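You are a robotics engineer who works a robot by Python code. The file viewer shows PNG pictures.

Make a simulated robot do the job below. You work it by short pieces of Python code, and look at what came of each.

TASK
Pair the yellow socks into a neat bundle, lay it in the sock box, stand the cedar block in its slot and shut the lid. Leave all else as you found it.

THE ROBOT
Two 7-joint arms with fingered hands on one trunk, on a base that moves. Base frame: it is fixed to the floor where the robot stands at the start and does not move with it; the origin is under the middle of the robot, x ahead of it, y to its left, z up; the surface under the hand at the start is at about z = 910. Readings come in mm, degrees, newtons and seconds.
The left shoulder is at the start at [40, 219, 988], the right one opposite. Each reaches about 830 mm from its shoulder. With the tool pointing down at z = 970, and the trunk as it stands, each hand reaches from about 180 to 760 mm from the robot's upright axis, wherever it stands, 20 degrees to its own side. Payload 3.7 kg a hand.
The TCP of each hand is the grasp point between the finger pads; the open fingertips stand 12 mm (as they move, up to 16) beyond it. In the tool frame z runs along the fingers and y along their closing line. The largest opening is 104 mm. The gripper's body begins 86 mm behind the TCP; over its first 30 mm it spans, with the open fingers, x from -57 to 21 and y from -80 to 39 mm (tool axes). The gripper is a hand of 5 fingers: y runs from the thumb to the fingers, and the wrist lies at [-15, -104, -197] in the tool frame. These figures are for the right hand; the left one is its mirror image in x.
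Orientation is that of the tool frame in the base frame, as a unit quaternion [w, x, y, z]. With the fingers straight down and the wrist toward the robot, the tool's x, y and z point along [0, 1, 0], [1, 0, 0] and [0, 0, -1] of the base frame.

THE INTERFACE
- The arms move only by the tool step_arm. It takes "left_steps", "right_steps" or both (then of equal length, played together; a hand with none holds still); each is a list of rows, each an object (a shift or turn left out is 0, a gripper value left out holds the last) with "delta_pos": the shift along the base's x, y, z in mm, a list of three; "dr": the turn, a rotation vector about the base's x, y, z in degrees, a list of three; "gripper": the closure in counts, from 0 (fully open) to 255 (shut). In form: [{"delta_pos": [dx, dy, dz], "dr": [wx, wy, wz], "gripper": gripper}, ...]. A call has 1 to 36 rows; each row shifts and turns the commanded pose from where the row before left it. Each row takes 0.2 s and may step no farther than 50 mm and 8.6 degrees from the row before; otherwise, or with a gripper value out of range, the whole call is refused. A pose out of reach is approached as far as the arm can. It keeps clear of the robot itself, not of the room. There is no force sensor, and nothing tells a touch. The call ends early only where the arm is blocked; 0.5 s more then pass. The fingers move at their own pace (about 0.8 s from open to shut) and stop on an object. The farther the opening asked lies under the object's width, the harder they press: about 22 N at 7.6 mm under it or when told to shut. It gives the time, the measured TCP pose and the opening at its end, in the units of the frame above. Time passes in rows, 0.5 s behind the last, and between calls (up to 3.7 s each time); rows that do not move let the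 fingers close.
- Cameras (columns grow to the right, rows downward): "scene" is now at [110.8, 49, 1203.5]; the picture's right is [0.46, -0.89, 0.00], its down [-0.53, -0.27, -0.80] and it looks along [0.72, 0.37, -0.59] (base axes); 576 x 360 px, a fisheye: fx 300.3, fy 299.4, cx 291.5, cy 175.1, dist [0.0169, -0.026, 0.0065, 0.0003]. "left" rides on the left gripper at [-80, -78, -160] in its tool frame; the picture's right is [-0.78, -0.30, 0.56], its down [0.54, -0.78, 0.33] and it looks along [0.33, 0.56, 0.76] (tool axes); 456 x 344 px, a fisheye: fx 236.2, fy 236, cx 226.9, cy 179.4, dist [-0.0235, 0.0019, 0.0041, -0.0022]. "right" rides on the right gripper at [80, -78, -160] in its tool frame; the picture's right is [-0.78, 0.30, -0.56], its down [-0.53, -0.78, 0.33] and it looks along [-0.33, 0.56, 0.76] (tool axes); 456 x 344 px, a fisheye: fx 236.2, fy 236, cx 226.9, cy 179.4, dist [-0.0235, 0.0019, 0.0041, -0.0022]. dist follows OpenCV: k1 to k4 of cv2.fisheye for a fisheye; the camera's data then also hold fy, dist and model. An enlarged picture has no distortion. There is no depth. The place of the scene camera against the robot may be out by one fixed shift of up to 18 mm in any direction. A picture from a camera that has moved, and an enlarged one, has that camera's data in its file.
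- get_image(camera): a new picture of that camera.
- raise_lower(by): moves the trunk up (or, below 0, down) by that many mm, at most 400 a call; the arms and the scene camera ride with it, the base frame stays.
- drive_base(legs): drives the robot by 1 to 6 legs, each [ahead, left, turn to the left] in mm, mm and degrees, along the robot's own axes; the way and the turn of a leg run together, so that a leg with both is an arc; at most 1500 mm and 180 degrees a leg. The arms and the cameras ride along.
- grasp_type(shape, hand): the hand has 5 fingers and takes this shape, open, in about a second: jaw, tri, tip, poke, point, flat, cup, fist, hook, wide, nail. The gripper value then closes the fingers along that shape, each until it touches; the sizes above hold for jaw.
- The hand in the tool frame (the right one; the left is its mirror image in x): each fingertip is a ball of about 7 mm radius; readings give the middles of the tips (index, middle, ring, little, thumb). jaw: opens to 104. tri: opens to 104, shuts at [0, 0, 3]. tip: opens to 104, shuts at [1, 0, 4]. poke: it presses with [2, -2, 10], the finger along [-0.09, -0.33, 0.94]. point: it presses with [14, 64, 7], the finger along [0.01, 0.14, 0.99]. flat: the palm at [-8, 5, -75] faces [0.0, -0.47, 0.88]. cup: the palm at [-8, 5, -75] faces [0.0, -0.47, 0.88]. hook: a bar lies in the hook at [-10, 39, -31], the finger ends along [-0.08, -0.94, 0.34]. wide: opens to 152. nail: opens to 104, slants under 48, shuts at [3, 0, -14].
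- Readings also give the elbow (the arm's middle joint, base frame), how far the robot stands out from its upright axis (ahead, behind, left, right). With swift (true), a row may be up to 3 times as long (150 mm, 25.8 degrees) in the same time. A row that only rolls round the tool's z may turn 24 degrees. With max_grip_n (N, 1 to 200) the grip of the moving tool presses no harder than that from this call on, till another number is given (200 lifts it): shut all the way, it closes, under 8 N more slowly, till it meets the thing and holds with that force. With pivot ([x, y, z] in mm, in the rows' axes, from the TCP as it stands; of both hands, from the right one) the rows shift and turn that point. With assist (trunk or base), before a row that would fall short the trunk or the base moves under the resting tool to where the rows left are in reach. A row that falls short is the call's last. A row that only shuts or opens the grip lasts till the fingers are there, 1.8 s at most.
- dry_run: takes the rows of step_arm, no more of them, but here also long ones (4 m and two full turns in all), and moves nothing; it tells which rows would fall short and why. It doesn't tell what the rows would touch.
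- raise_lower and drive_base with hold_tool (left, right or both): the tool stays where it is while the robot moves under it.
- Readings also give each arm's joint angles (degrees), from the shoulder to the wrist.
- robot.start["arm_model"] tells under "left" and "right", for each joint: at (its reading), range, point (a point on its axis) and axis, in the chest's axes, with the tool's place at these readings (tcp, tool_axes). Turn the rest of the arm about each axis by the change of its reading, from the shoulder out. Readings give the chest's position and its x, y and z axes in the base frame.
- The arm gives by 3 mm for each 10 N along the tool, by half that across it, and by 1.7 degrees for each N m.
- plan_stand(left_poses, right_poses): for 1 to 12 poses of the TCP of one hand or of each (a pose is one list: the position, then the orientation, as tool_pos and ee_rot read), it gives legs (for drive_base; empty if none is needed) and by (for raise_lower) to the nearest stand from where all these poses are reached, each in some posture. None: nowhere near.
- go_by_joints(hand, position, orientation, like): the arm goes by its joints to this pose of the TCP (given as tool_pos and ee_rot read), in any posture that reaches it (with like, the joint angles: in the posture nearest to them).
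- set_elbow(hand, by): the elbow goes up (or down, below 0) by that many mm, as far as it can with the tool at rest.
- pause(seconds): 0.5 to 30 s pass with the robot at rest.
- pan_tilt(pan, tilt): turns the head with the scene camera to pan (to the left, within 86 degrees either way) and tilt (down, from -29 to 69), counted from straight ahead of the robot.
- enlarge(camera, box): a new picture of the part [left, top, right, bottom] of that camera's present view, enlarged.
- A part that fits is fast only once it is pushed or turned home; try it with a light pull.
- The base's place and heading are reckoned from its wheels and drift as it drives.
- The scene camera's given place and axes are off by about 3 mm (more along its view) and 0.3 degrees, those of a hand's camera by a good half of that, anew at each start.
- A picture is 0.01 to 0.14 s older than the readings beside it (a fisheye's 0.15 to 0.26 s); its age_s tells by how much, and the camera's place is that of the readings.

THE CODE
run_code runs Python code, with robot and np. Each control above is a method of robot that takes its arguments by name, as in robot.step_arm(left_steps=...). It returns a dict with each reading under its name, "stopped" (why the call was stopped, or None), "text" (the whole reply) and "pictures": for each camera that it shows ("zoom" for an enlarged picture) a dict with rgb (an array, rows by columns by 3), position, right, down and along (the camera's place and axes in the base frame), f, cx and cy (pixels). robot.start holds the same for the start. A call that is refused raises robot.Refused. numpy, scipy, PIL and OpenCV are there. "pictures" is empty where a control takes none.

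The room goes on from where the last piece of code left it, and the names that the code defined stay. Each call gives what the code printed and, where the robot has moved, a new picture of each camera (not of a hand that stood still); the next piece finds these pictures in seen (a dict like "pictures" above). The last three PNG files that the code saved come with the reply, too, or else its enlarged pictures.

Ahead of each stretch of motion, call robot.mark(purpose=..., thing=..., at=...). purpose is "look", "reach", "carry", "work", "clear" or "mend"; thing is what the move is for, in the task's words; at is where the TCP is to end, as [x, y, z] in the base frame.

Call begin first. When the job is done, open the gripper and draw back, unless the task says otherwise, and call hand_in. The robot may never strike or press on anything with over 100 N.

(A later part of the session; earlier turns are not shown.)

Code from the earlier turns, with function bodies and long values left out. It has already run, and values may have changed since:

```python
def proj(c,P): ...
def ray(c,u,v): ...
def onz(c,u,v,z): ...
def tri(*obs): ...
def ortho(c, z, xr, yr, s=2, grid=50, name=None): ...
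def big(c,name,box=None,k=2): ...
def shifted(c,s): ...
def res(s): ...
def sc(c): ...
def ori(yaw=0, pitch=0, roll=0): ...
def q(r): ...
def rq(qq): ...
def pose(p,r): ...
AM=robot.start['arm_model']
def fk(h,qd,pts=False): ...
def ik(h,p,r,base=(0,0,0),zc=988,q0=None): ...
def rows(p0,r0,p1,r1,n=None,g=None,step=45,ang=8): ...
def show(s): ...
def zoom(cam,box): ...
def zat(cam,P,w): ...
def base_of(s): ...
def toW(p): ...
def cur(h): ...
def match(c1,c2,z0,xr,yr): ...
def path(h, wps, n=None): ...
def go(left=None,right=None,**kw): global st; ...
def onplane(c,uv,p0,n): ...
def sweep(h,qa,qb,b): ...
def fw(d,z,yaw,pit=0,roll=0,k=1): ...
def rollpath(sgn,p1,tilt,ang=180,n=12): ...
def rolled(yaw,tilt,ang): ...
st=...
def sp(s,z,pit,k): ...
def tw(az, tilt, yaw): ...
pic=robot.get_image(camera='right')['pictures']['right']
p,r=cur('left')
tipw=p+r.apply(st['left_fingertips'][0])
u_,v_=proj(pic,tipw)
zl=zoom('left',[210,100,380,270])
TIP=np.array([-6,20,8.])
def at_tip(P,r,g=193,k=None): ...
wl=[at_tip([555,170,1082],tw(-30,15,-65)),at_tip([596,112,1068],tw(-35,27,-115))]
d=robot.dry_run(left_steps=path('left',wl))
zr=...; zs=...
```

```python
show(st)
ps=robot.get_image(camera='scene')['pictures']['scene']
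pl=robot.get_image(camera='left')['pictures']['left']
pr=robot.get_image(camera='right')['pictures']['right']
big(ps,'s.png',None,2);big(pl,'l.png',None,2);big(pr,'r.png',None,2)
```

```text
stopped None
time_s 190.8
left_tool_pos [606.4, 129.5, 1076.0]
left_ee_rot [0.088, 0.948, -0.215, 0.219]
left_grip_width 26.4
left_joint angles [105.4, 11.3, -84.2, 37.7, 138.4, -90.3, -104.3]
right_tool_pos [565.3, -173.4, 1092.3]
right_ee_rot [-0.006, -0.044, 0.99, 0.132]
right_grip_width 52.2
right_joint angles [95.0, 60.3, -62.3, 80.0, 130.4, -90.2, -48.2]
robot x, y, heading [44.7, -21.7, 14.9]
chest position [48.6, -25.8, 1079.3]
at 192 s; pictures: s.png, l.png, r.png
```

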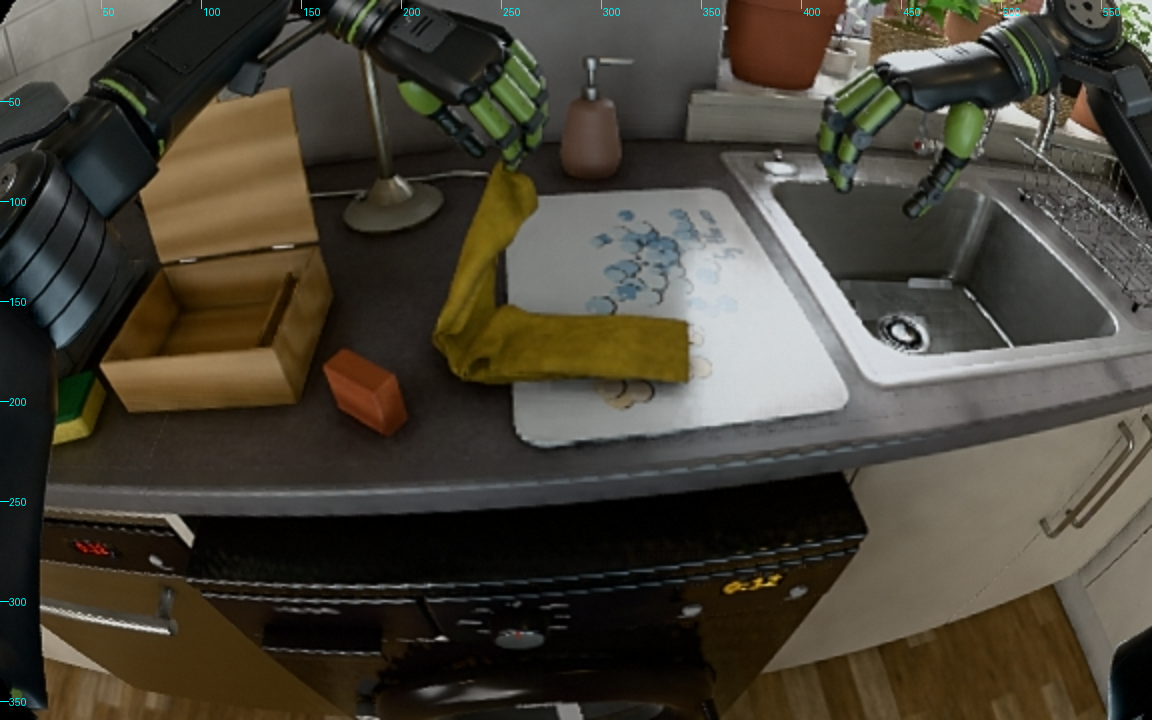

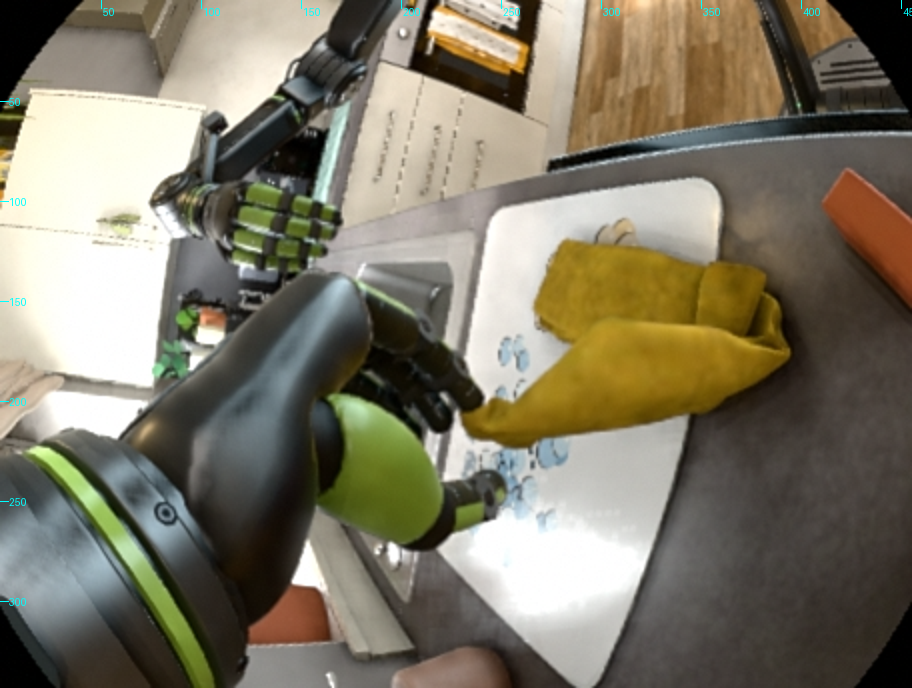

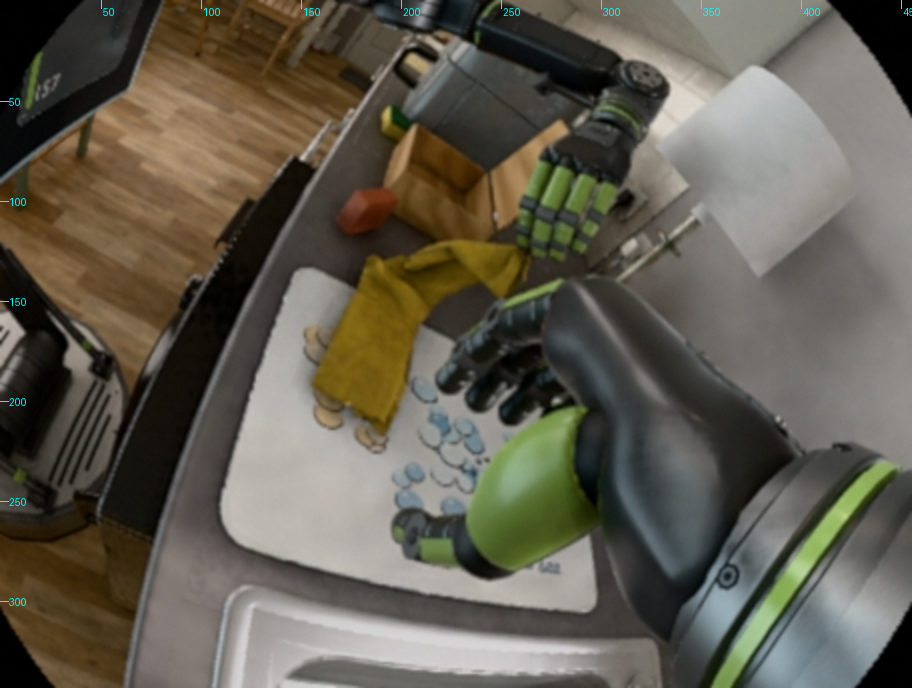

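```python
z1=zat('scene',[596,112,1050],50);big(z1,'a.png',None,2)
z2=zat('left',[596,112,1055],45);big(z2,'b.png',None,2)
z3=zat('right',[585,112,1020],60);big(z3,'c.png',None,2)
print(z1['rgb'].shape,z2['rgb'].shape)
print([k for k in st.keys()])
print(st['text'])
```

```text
(576, 576, 3) (456, 456, 3)
['stopped', 'text', 'time_s', 'left_tool_pos', 'left_ee_rot', 'left_grip_width', 'left_shape', 'left_fingertips', 'left_joint angles', 'left_elbow', 'right_tool_pos', 'right_ee_rot', 'right_grip_width', 'right_shape', 'right_fingertips', 'right_joint angles', 'right_elbow', "left joints allow a turn about the tool's z of", 'trunk travel left (down, up)', 'robot x, y, heading', 'stands out', 'chest position', 'chest axes', 'head pan, tilt', 'pictures']
time_s: 190.8
left_tool_pos: [606.4, 129.5, 1076.0]
left_ee_rot: [0.088, 0.948, -0.215, 0.219]
left_grip_width: 26.4
left_shape: jaw
left_fingertips: [[-6.3, 19.5, 4.0], [11.4, 19.6, 4.3], [26.7, 20.1, 1.1], [42.6, 22.1, -12.4], [0.5, -20.0, 2.5]]
left_joint angles: [105.4, 11.3, -84.2, 37.7, 138.4, -90.3, -104.3]
left_elbow: [311.8, 312.7, 1165.2]
right_tool_pos: [565.3, -173.4, 1092.3]
right_ee_rot: [-0.006, -0.044, 0.99, 0.132]
right_grip_width: 52.2
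right_shape: jaw
right_fingertips: [[5.9, 33.0, 4.7], [-10.4, 33.0, 3.9], [-27.6, 33.9, 0.1], [-42.4, 36.2, -12.2], [0.0, -33.4, 2.9]]
right_joint angles: [95.0, 60.3, -62.3, 80.0, 130.4, -90.2, -48.2]
right_elbow: [371.2, -445.5, 1105.1]
left joints allow a turn about the tool's z of: [10.0, -90.0]
trunk travel left (down, up): [-316.0, 156.0]
robot x, y, heading: [44.7, -21.7, 14.9]
stands out: [658.0, 390.0, 327.0, 557.0]
chest position: [48.6, -25.8, 1079.3]
chest axes: [[0.9682, 0.25, -0.0026], [-0.25, 0.9682, 0.002], [0.003, -0.0012, 1.0]]
head pan, tilt: [-6.1, 41.9]
at 192 s; pictures: a.png, b.png, c.png
```

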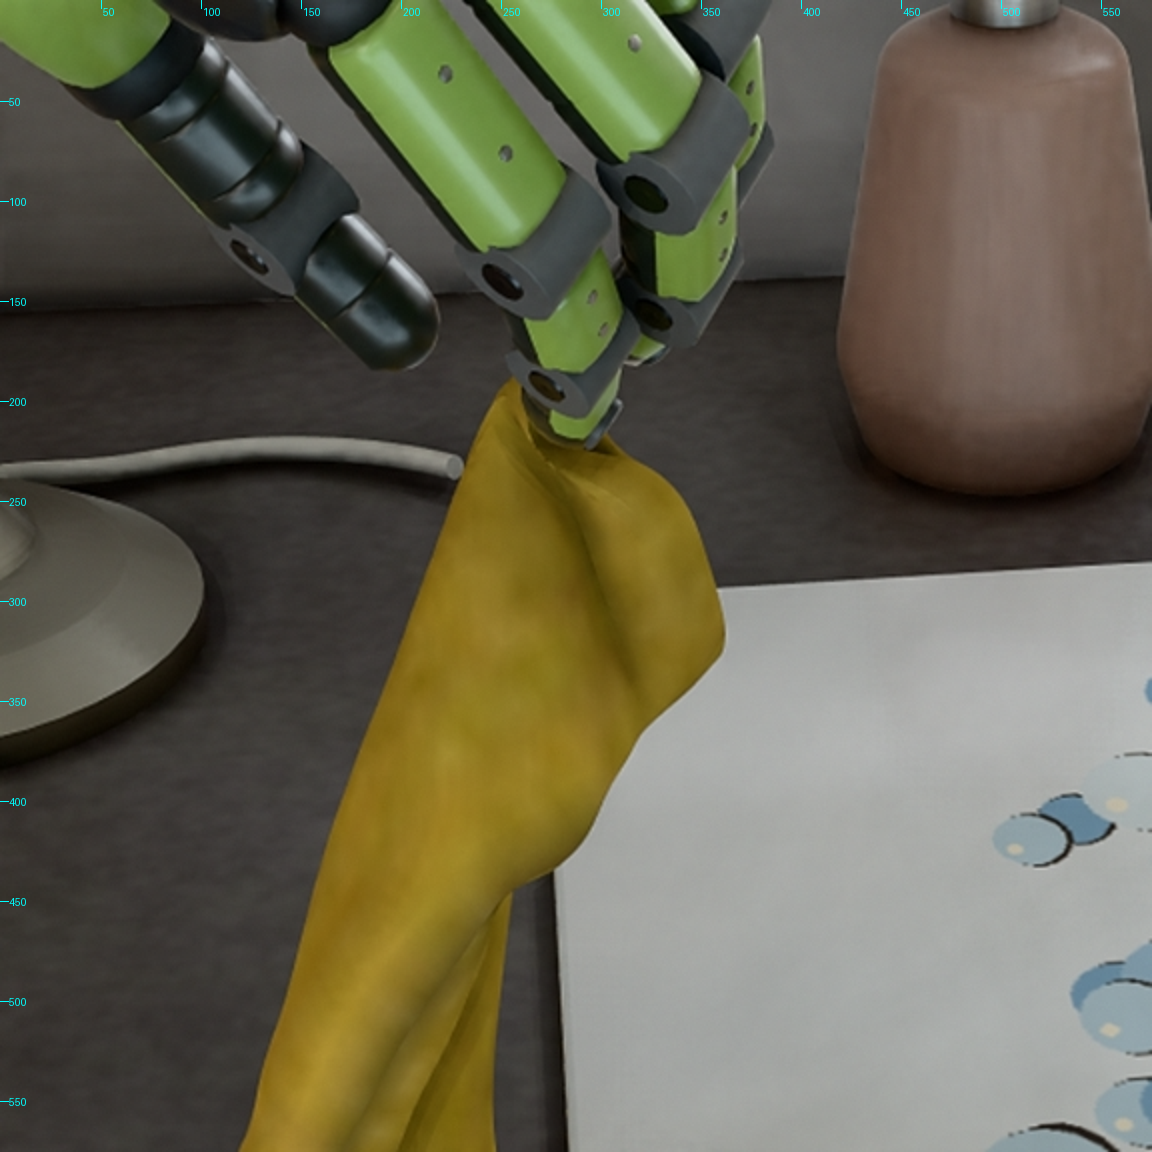

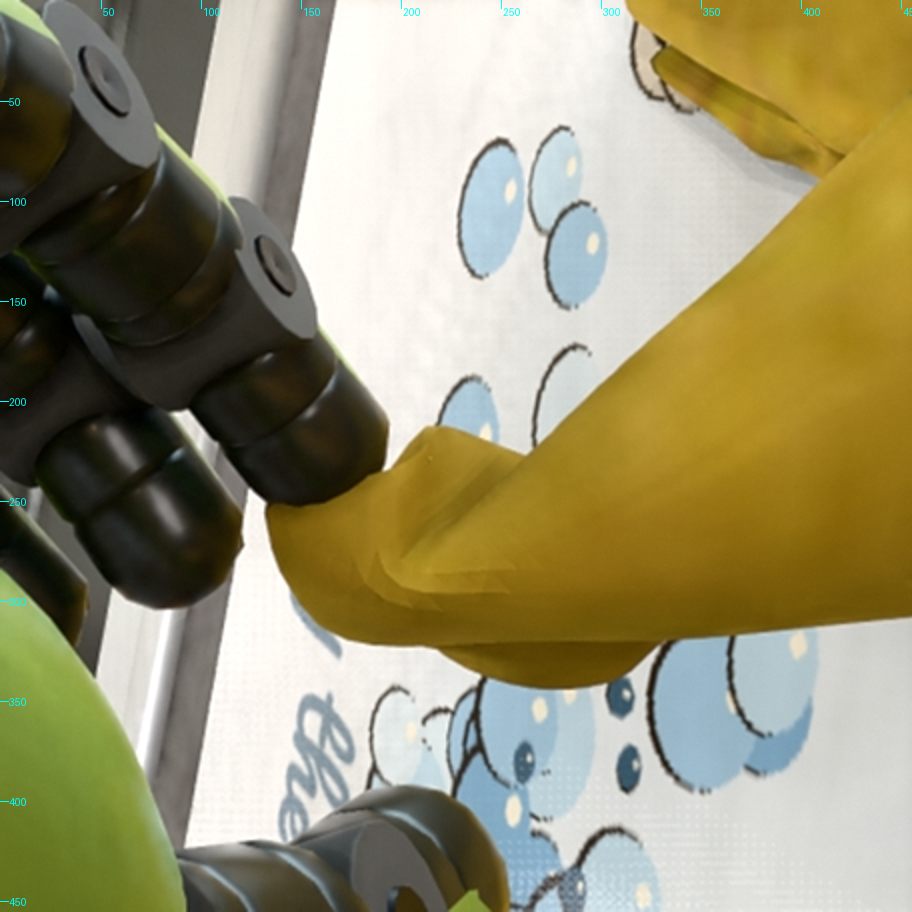

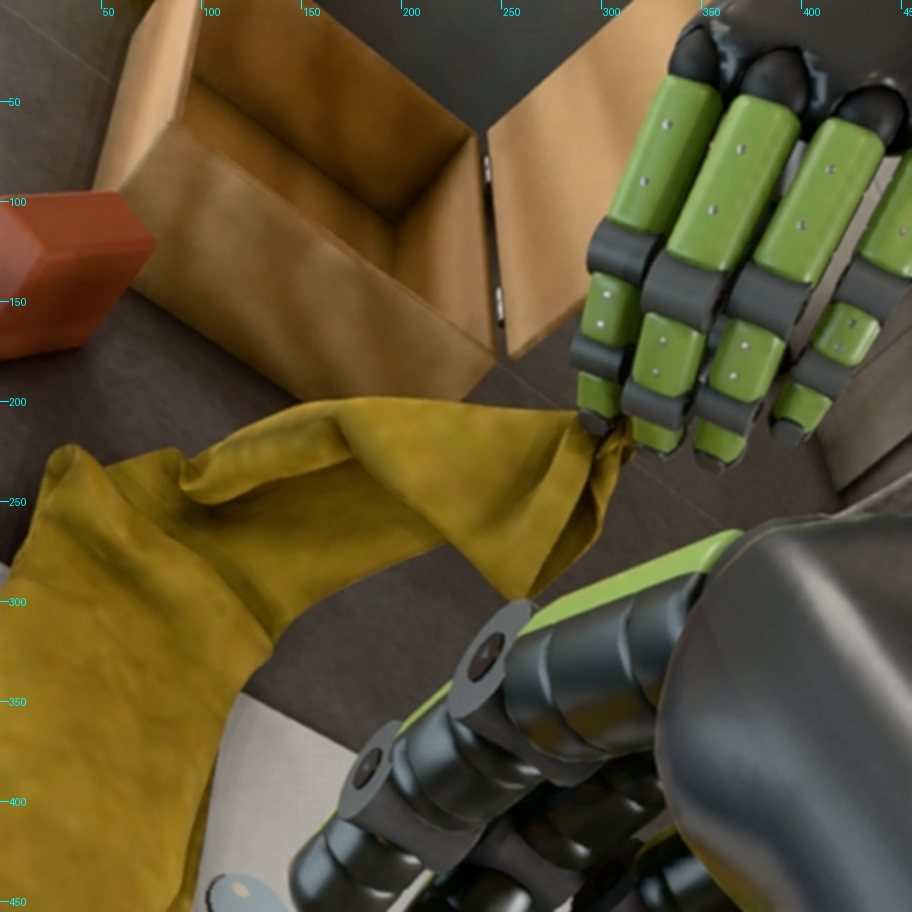

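```python
print('free corner',tri((sc(z1),362,322),(z3,263,298)))
print('snag',tri((sc(z1),285,225),(z3,298,218),(z2,165,250)))
p,r=cur('left');print('tip',p+r.apply([-6.3,19.5,4.0]),TIP)
print('bend',tri((sc(z1),255,445),(z3,170,210)))
za=zat('scene',[540,60,940],85);big(za,'a.png',None,2)
zb=zat('left',[540,60,940],90);big(zb,'b.png',None,2)
ortho(pr,930,(440,660),(-100,220),3,name='c.png');
```

```text
free corner (array([ 619. ,   99.8, 1018.8]), [0.3, 0.3])
snag (array([ 601.3,  114.6, 1063.1]), [4.1, 2.2, 4.1])
tip [ 594.09949592  113.38387842 1071.00918598] [-6. 20.  8.]
bend (array([ 549.7,  119.1, 1012.9]), [0.5, 0.5])
at 192 s; pictures: a.png, b.png, c.png
```

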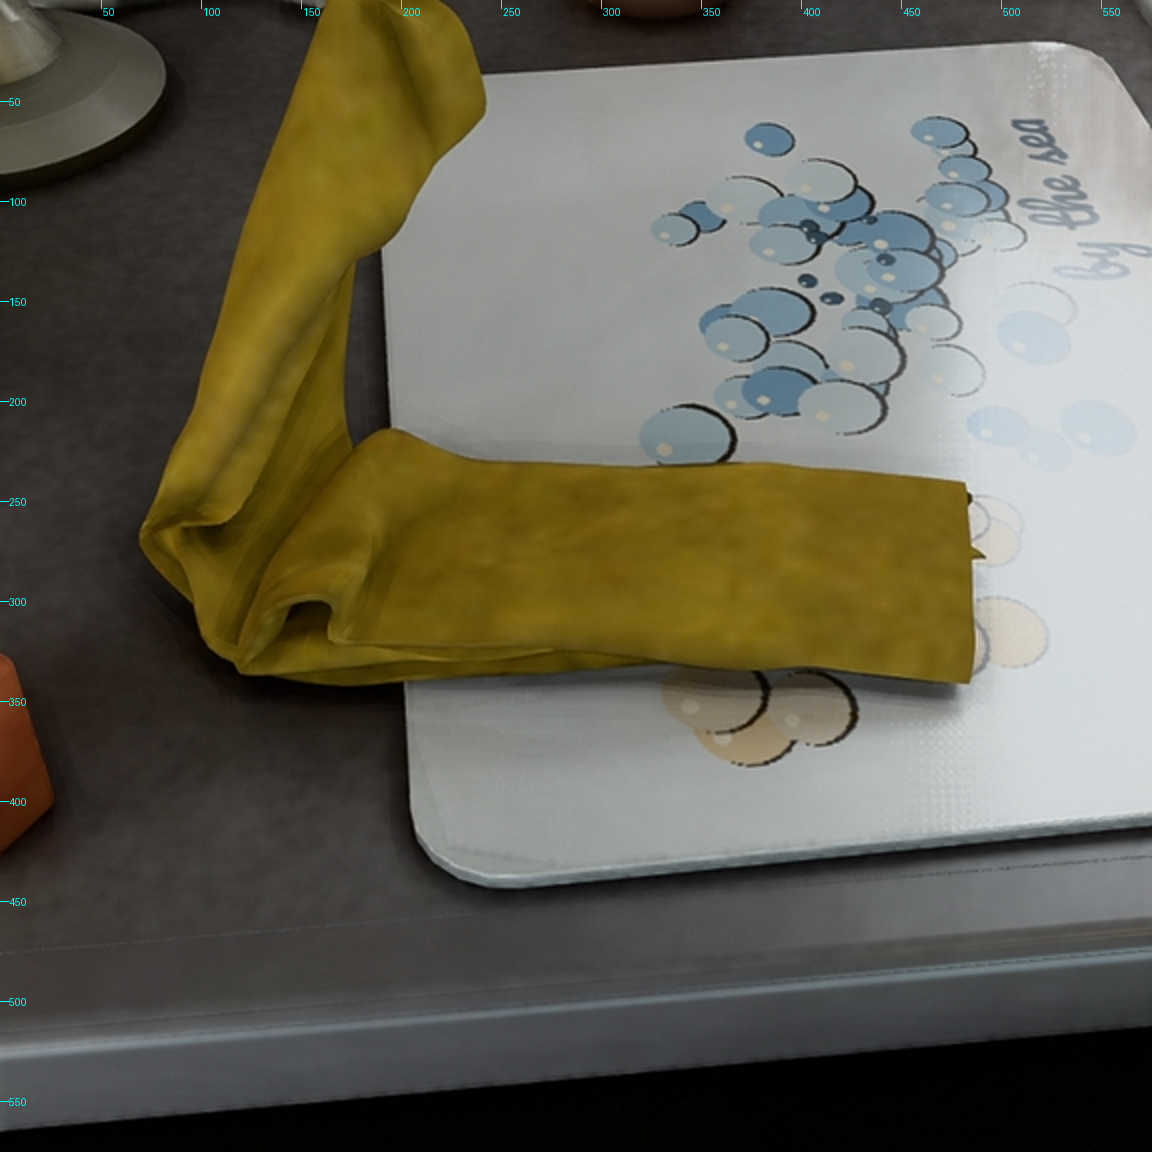

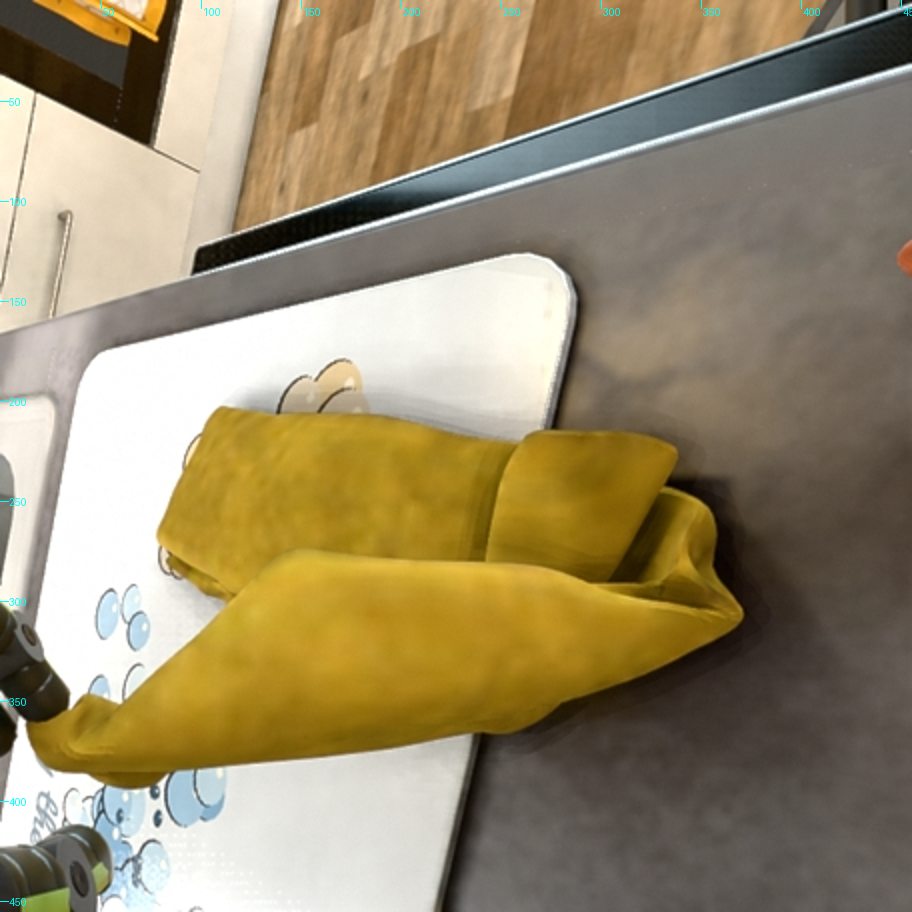

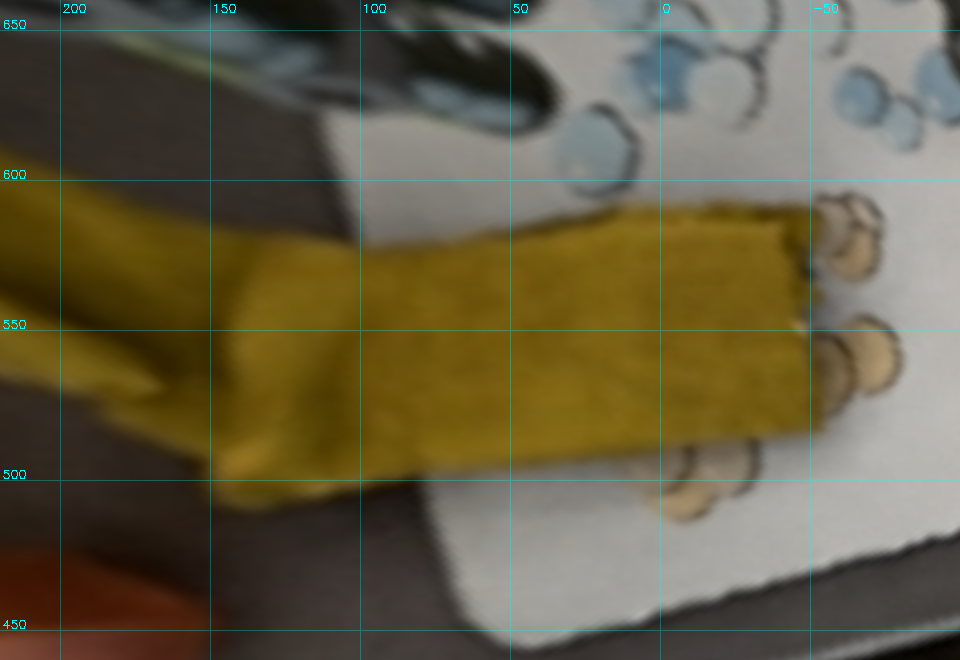

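```python
B,ZC=base_of(st);print(B,ZC,AM['left']['range'])
q0=st['left_joint angles']
for P in [(565,65,1050),(525,25,1005),(515,10,985),(545,-5,968),(580,-18,952),(600,-10,1000)]:
    for r in [tw(-35,27,-115),tw(-50,30,-105),tw(-60,30,-95)]:
        w=at_tip(P,r);print(P,ik('left',w[0],r,B,ZC,q0))
r1=tw(-45,30,-108)
wl=[at_tip((565,65,1050),tw(-40,28,-112),193,3),at_tip((525,25,1005),r1,193,3),at_tip((515,10,985),r1,193,2),at_tip((545,-5,968),r1,193,2),at_tip((580,-18,952),r1,193,2)]
print(robot.dry_run(left_steps=path('left',wl))['text'])
```

```text
(48.6, -25.8, 14.9) 1079.3 [[-66.0, 170.0], [-23.0, 147.0], [-147.0, 147.0], [2.0, 144.0], [-164.0, 164.0], [-115.0, 115.0], [-172.0, 172.0]]
(565, 65, 1050) (array([104.,  17., -85.,  59., 138., -78., -95.]), 0.0)
(565, 65, 1050) (array([ 99.,  22., -83.,  63., 143., -71., -89.]), 0.0)
(565, 65, 1050) (array([ 98.,  24., -84.,  65., 147., -66., -81.]), 0.0)
(525, 25, 1005) (array([101.,  21., -87.,  78., 135., -65., -87.]), 0.0)
(525, 25, 1005) (array([ 96.,  26., -86.,  81., 140., -58., -84.]), 0.0)
(525, 25, 1005) (array([ 95.,  28., -87.,  83., 144., -52., -77.]), 0.0)
(515, 10, 985) (array([100.,  21., -89.,  82., 133., -61., -85.]), 0.0)
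(515, 10, 985) (array([ 95.,  26., -87.,  85., 139., -54., -83.]), 0.0)
(515, 10, 985) (array([ 94.,  28., -89.,  86., 143., -48., -77.]), 0.0)
(545, -5, 968) (array([ 98.,  15., -89.,  73., 133., -62., -89.]), 0.0)
(545, -5, 968) (array([ 93.,  20., -87.,  76., 138., -55., -87.]), 0.0)
(545, -5, 968) (array([ 91.,  22., -88.,  78., 143., -50., -80.]), 0.0)
(580, -18, 952) (array([ 95.,   8., -89.,  60., 133., -65., -95.]), 0.0)
(580, -18, 952) (array([ 91.,  13., -86.,  63., 139., -59., -92.]), 0.0)
(580, -18, 952) (array([ 89.,  15., -87.,  65., 143., -54., -84.]), 0.0)
(600, -10, 1000) (array([ 99.,   3., -87.,  47., 136., -73., -97.]), 0.0)
(600, -10, 1000) (array([ 95.,   9., -84.,  53., 141., -66., -92.]), 0.0)
(600, -10, 1000) (array([ 93.,  11., -85.,  56., 144., -61., -84.]), 0.0)
every row is in reach
left fingertips at the last pose, as now bent (base frame): [[580.0, -17.0, 956.0], [595.0, -21.0, 963.0], [608.0, -23.0, 973.0], [616.0, -24.0, 992.0], [599.0, 18.0, 950.0]]
at 192 s; pictures: scene
```

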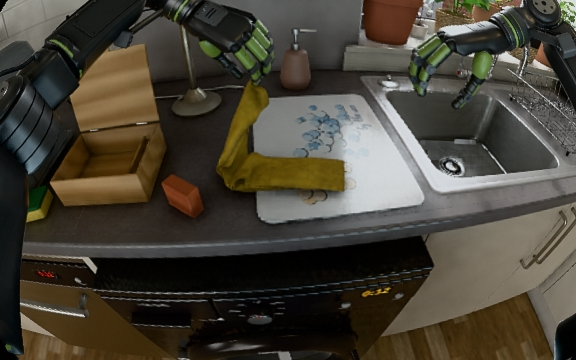

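```python
r1=tw(-40,27,-112)
wl=[at_tip((565,65,1050),tw(-38,27,-114),193,3),at_tip((528,27,1010),r1,193,3),at_tip((516,12,995),r1,193,2)]
robot.mark(purpose='mend',thing='outer yellow sock: close its leg over the inner sock',at=wl[-1][0].round().tolist())
go(left=wl)
za=zat('scene',[540,50,950],80);big(za,'a.png',None,2)
zb=zat('left',[540,40,950],100);big(zb,'b.png',None,2)
zc=zat('right',[540,40,950],70);big(zc,'c.png',None,2)
```

```text
stopped None t 193.7
left [527.5, 30.9, 1002.5] yaw,-pitch,roll [-113.5   -8.    25.8] w 26.4 [101.2, 22.4, -89.6, 81.0, 136.9, -59.6, -84.7]
at 194 s; pictures: scene, left, a.png, b.png, c.png
```

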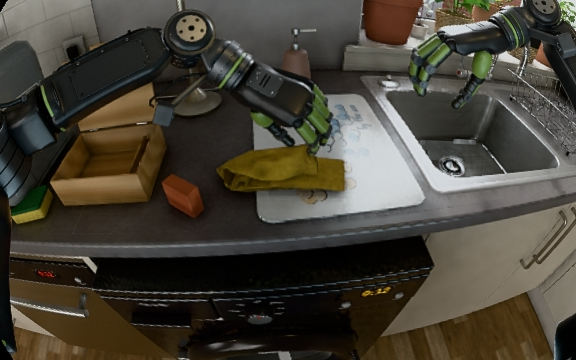

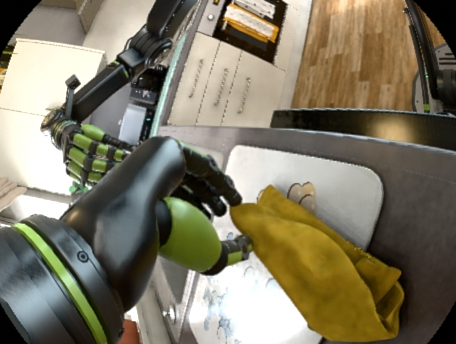

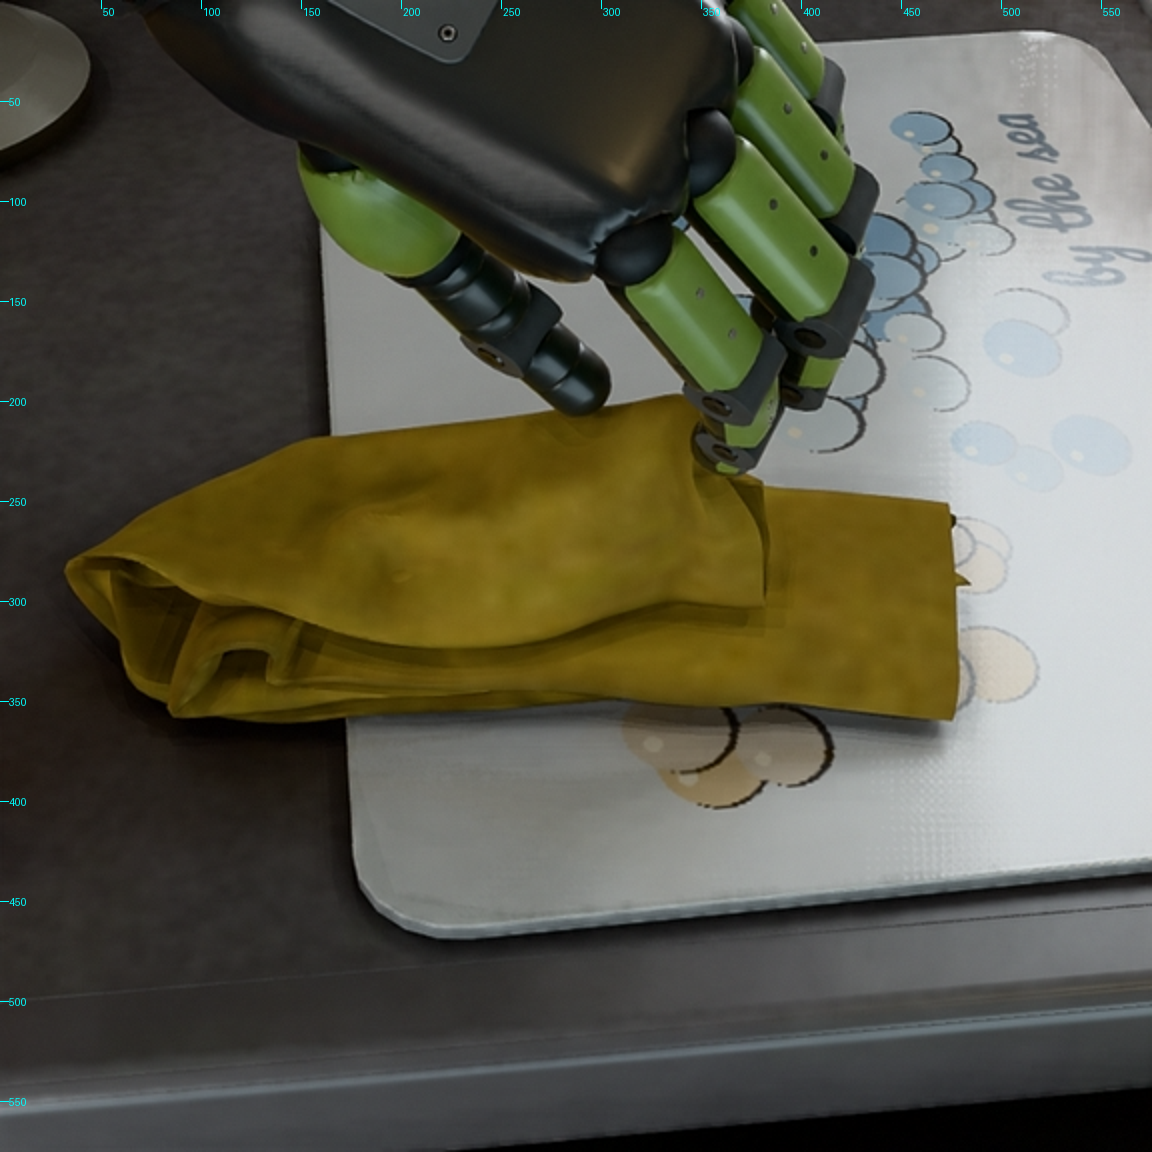

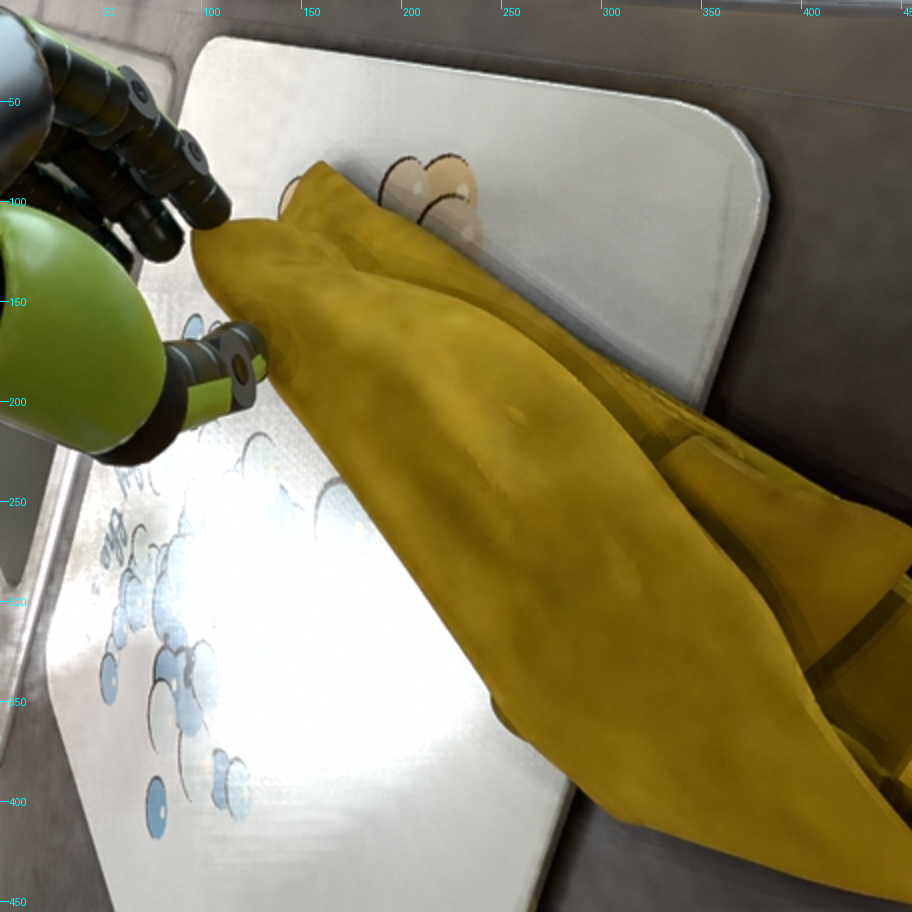

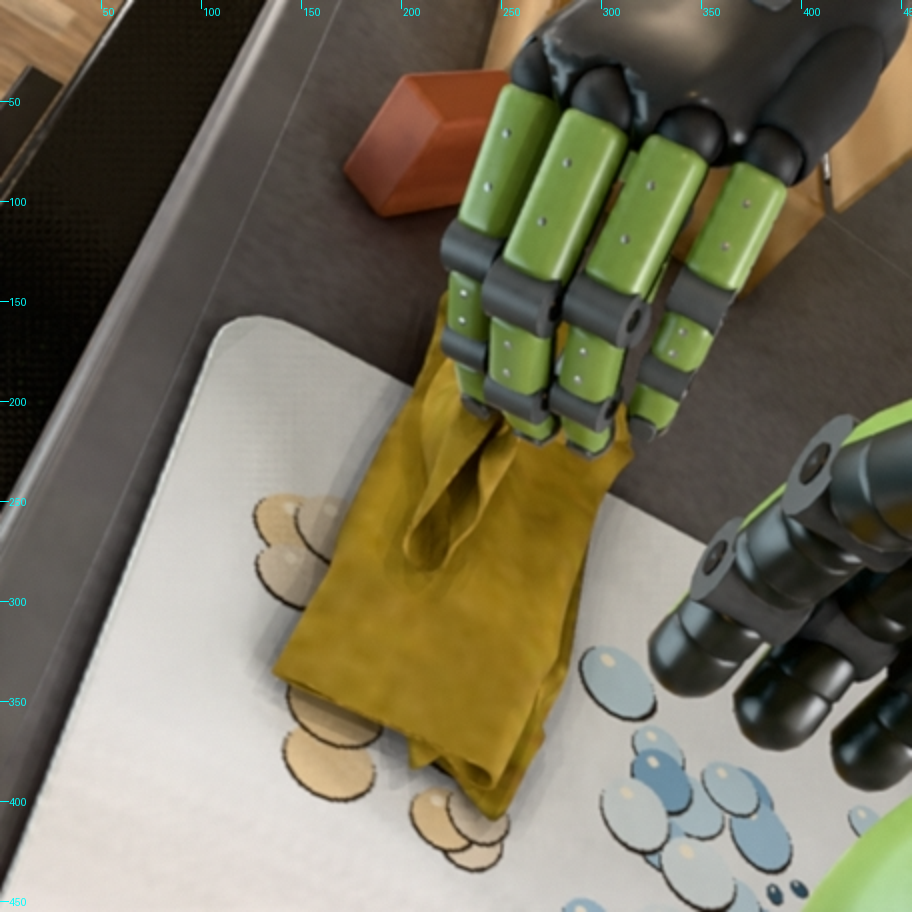

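```python
print('free corner',tri((sc(za),381,302),(zc,212,283)))
print('A near corner',tri((sc(za),476,359),(zc,137,335),(zb,160,80)))
print('A far corner',tri((sc(za),474,251),(zc,245,392)))
print('A heel near',tri((sc(za),86,357),(zb,462,266)))
zd=zat('left',[530,150,940],70);big(zd,'b.png',None,2)
pl=robot.get_image(camera='left')['pictures']['left'];ortho(pl,935,(440,660),(-100,220),3,name='c.png')
for zz in (925,940,955): print(zz,onz(sc(za),33,285,zz))
```

```text
free corner (array([536.8,   5.7, 935.2]), [0.3, 0.3])
A near corner (array([518.7, -44.6, 920. ]), [1.9, 1.4, 1.2])
A far corner (array([588.1, -40.7, 928.4]), [2.4, 2.4])
A heel near (array([490.3, 141.8, 923.7]), [0.8, 0.8])
925 [535.01074189 184.04154522 925.        ]
940 [518.79325397 175.77891776 940.        ]
955 [502.57576605 167.5162903  955.        ]
at 194 s; pictures: b.png, c.png
```

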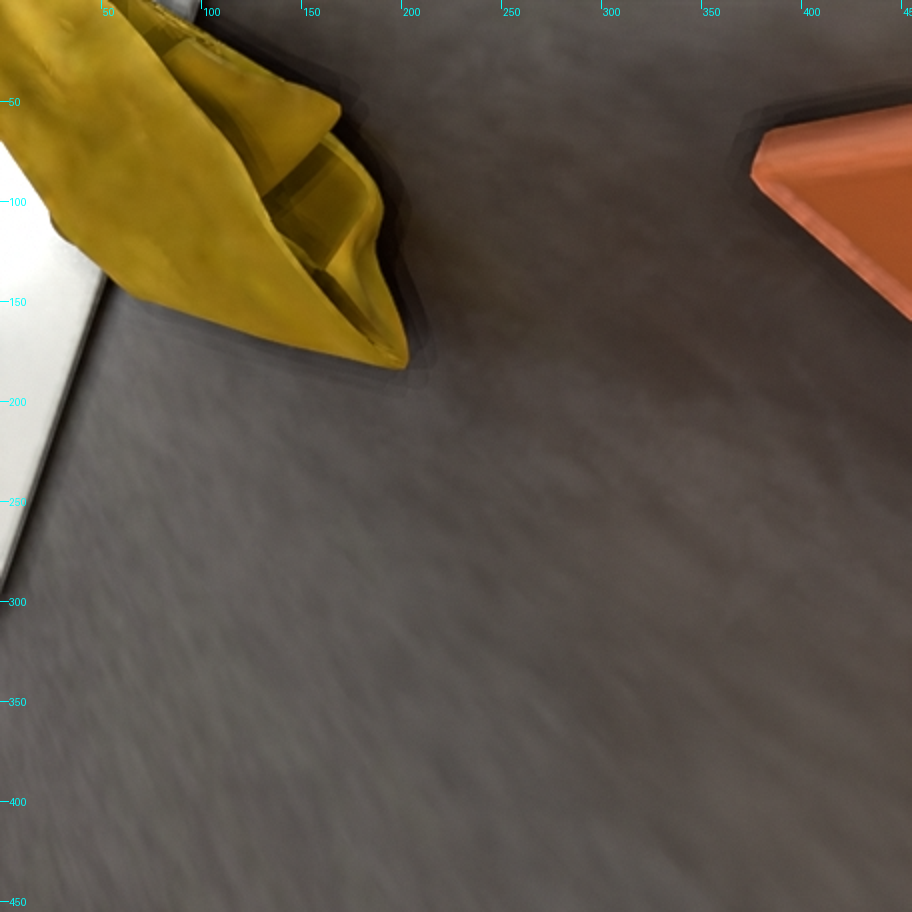

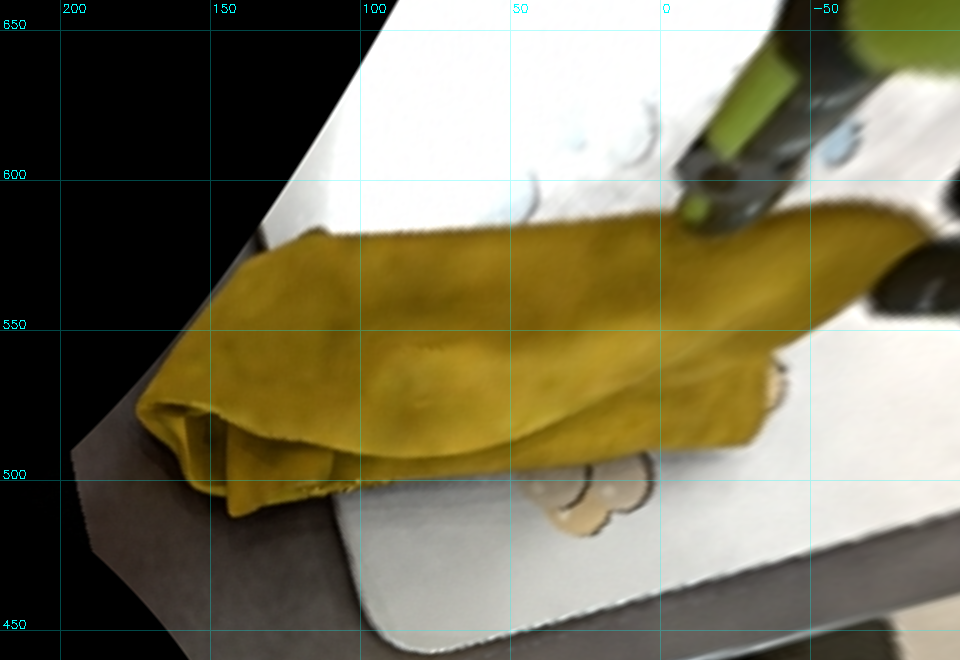

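```python
r1=tw(-40,27,-112)
wl=[at_tip((511,-9,998),r1,193,2),at_tip((540,-17,987),r1,193,2),at_tip((566,-21,971),r1,193,2),at_tip((583,-23,955),r1,193,2)]
robot.mark(purpose='mend',thing='outer yellow sock: lay its cuff flat on the inner sock',at=wl[-1][0].round().tolist())
go(left=wl)
za=zat('scene',[540,50,950],80);big(za,'a.png',None,2)
pl=robot.get_image(camera='left')['pictures']['left'];ortho(pl,935,(440,660),(-100,220),3,name='b.png')
zc=zat('right',[550,10,940],60);big(zc,'c.png',None,2)
```

```text
stopped None t 196.0
left [593.2, -6.3, 960.9] yaw,-pitch,roll [-113.6   -8.    25.7] w 26.4 [95.6, 8.2, -89.7, 59.0, 136.7, -63.1, -93.6]
at 196 s; pictures: scene, left, a.png, b.png, c.png
```

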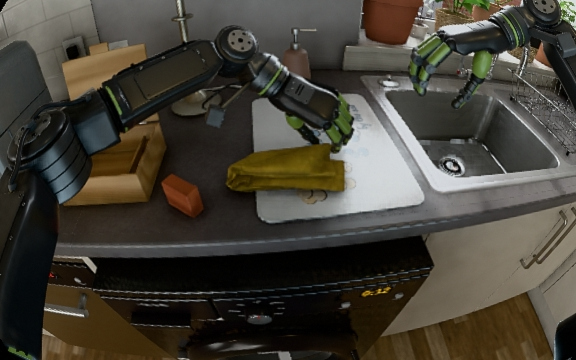

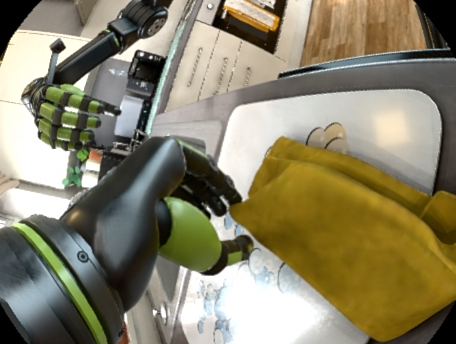

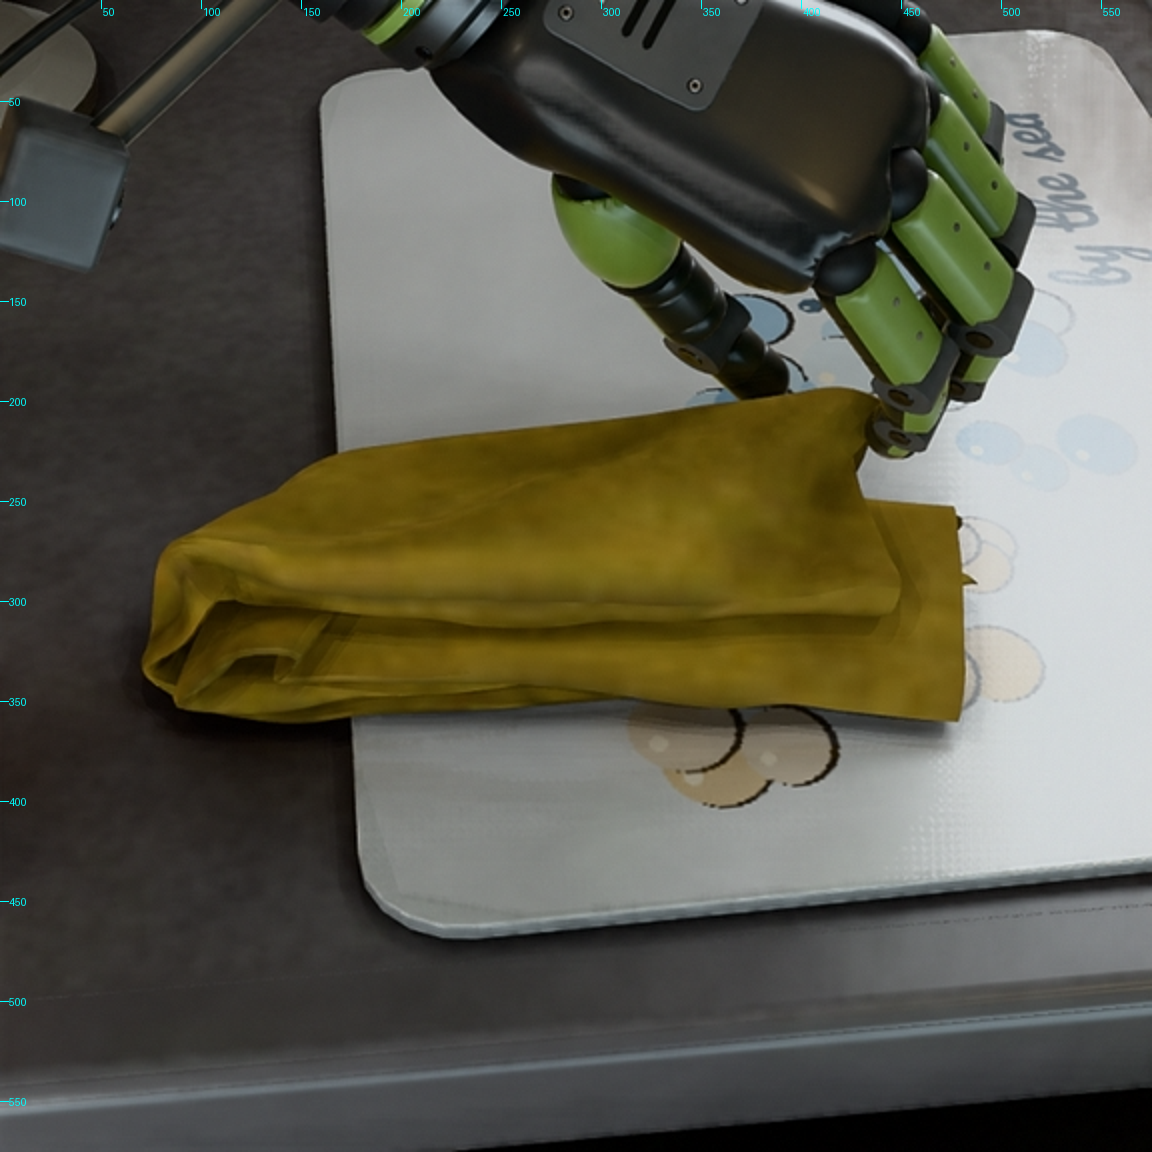

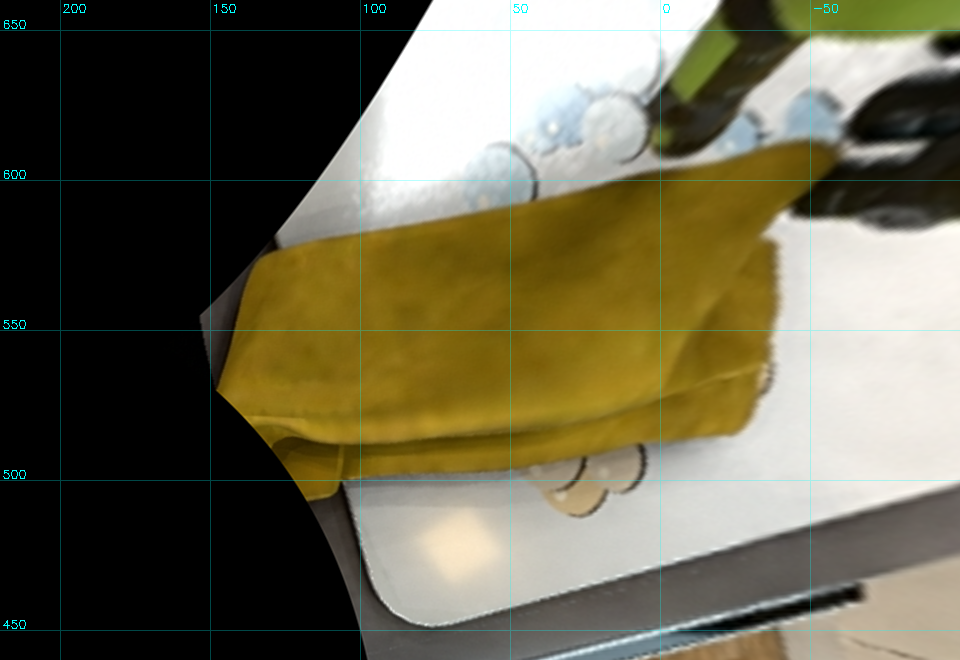

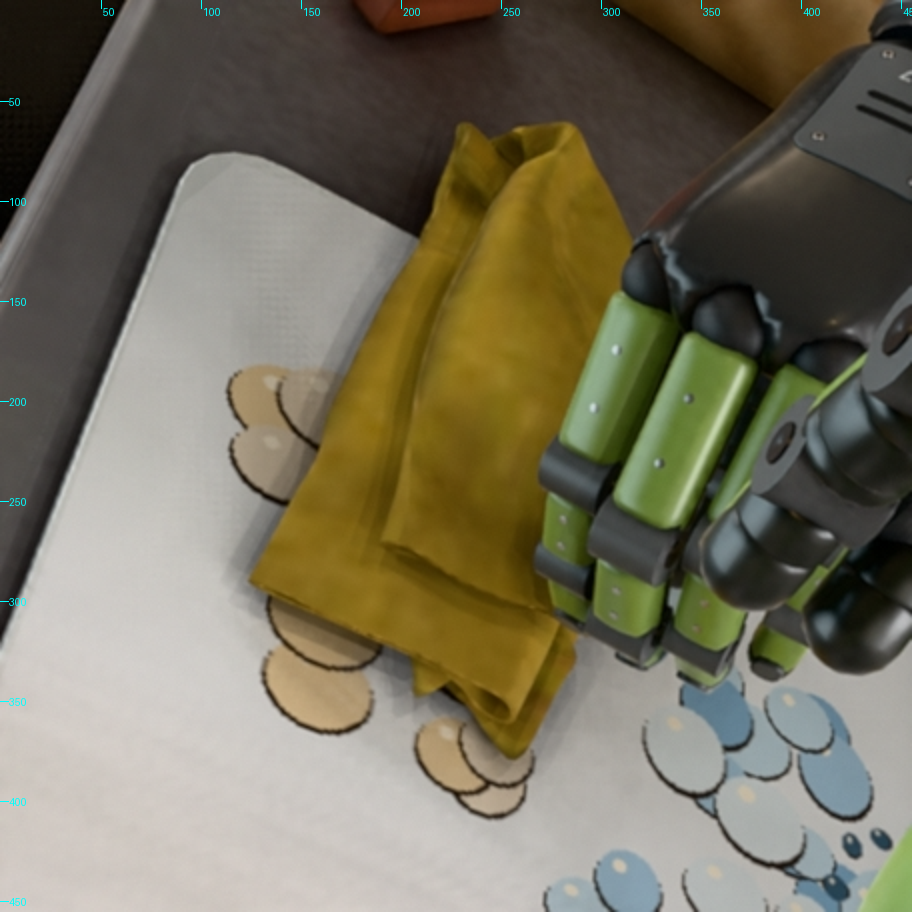

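```python
print('DIP',tri((sc(za),449,218),(zc,270,280)))
print('PIP',tri((sc(za),450,198),(zc,272,232)))
print('MCP',tri((sc(za),424,132),(zc,320,135)))
print('B near corner',tri((sc(za),448,307),(zc,191,271)))
print('A near corner',tri((sc(za),479,360),(zc,124,290)))
robot.mark(purpose='mend',thing='hold the cuff down to free it from the left fingertip',at=[545,-120,950])
st=robot.grasp_type(shape='flat',hand='right');print(st['text'])
ps=robot.get_image(camera='scene')['pictures']['scene'];big(ps,'s.png',(288,0,576,180),4)
```

```text
DIP (array([569.3, -24.1, 961.2]), [3.3, 3.3])
PIP (array([554. , -22.7, 984.5]), [3.1, 3.1])
MCP (array([ 541.4,   -6.8, 1029. ]), [1.3, 1.3])
B near corner (array([538. , -26.1, 933.8]), [0.5, 0.5])
A near corner (array([519.1, -43.8, 917.5]), [1.4, 1.4])
time_s: 196.9
left_tool_pos: [593.4, -6.1, 961.1]
left_ee_rot: [0.112, 0.955, -0.183, 0.204]
left_grip_width: 26.4
left_shape: jaw
left_fingertips: [[-6.3, 19.5, 4.0], [11.4, 19.6, 4.3], [26.7, 20.1, 1.1], [42.6, 22.1, -12.4], [0.5, -20.0, 2.5]]
left_joint angles: [95.6, 8.3, -89.7, 59.0, 136.7, -63.0, -93.6]
left_elbow: [328.1, 299.0, 1105.6]
right_tool_pos: [565.1, -173.0, 1092.5]
right_ee_rot: [-0.006, -0.044, 0.99, 0.133]
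right_grip_width: 95.9
right_shape: flat
right_fingertips: [[10.5, 91.7, -20.0], [-10.7, 104.3, -17.5], [-32.0, 92.5, -18.0], [-53.7, 73.1, -33.1], [43.9, 56.4, -47.8]]
right_joint angles: [95.1, 60.2, -62.3, 79.8, 130.4, -90.3, -48.1]
right_elbow: [371.4, -441.3, 1103.8]
trunk travel left (down, up): [-316.0, 156.0]
robot x, y, heading: [44.7, -21.6, 14.9]
stands out: [613.0, 391.0, 309.0, 557.0]
chest position: [48.5, -27.1, 1077.9]
chest axes: [[0.9682, 0.25, -0.0024], [-0.25, 0.9682, 0.0018], [0.0027, -0.0011, 1.0]]
head pan, tilt: [-6.1, 41.9]
at 197 s; pictures: scene, right, s.png
```

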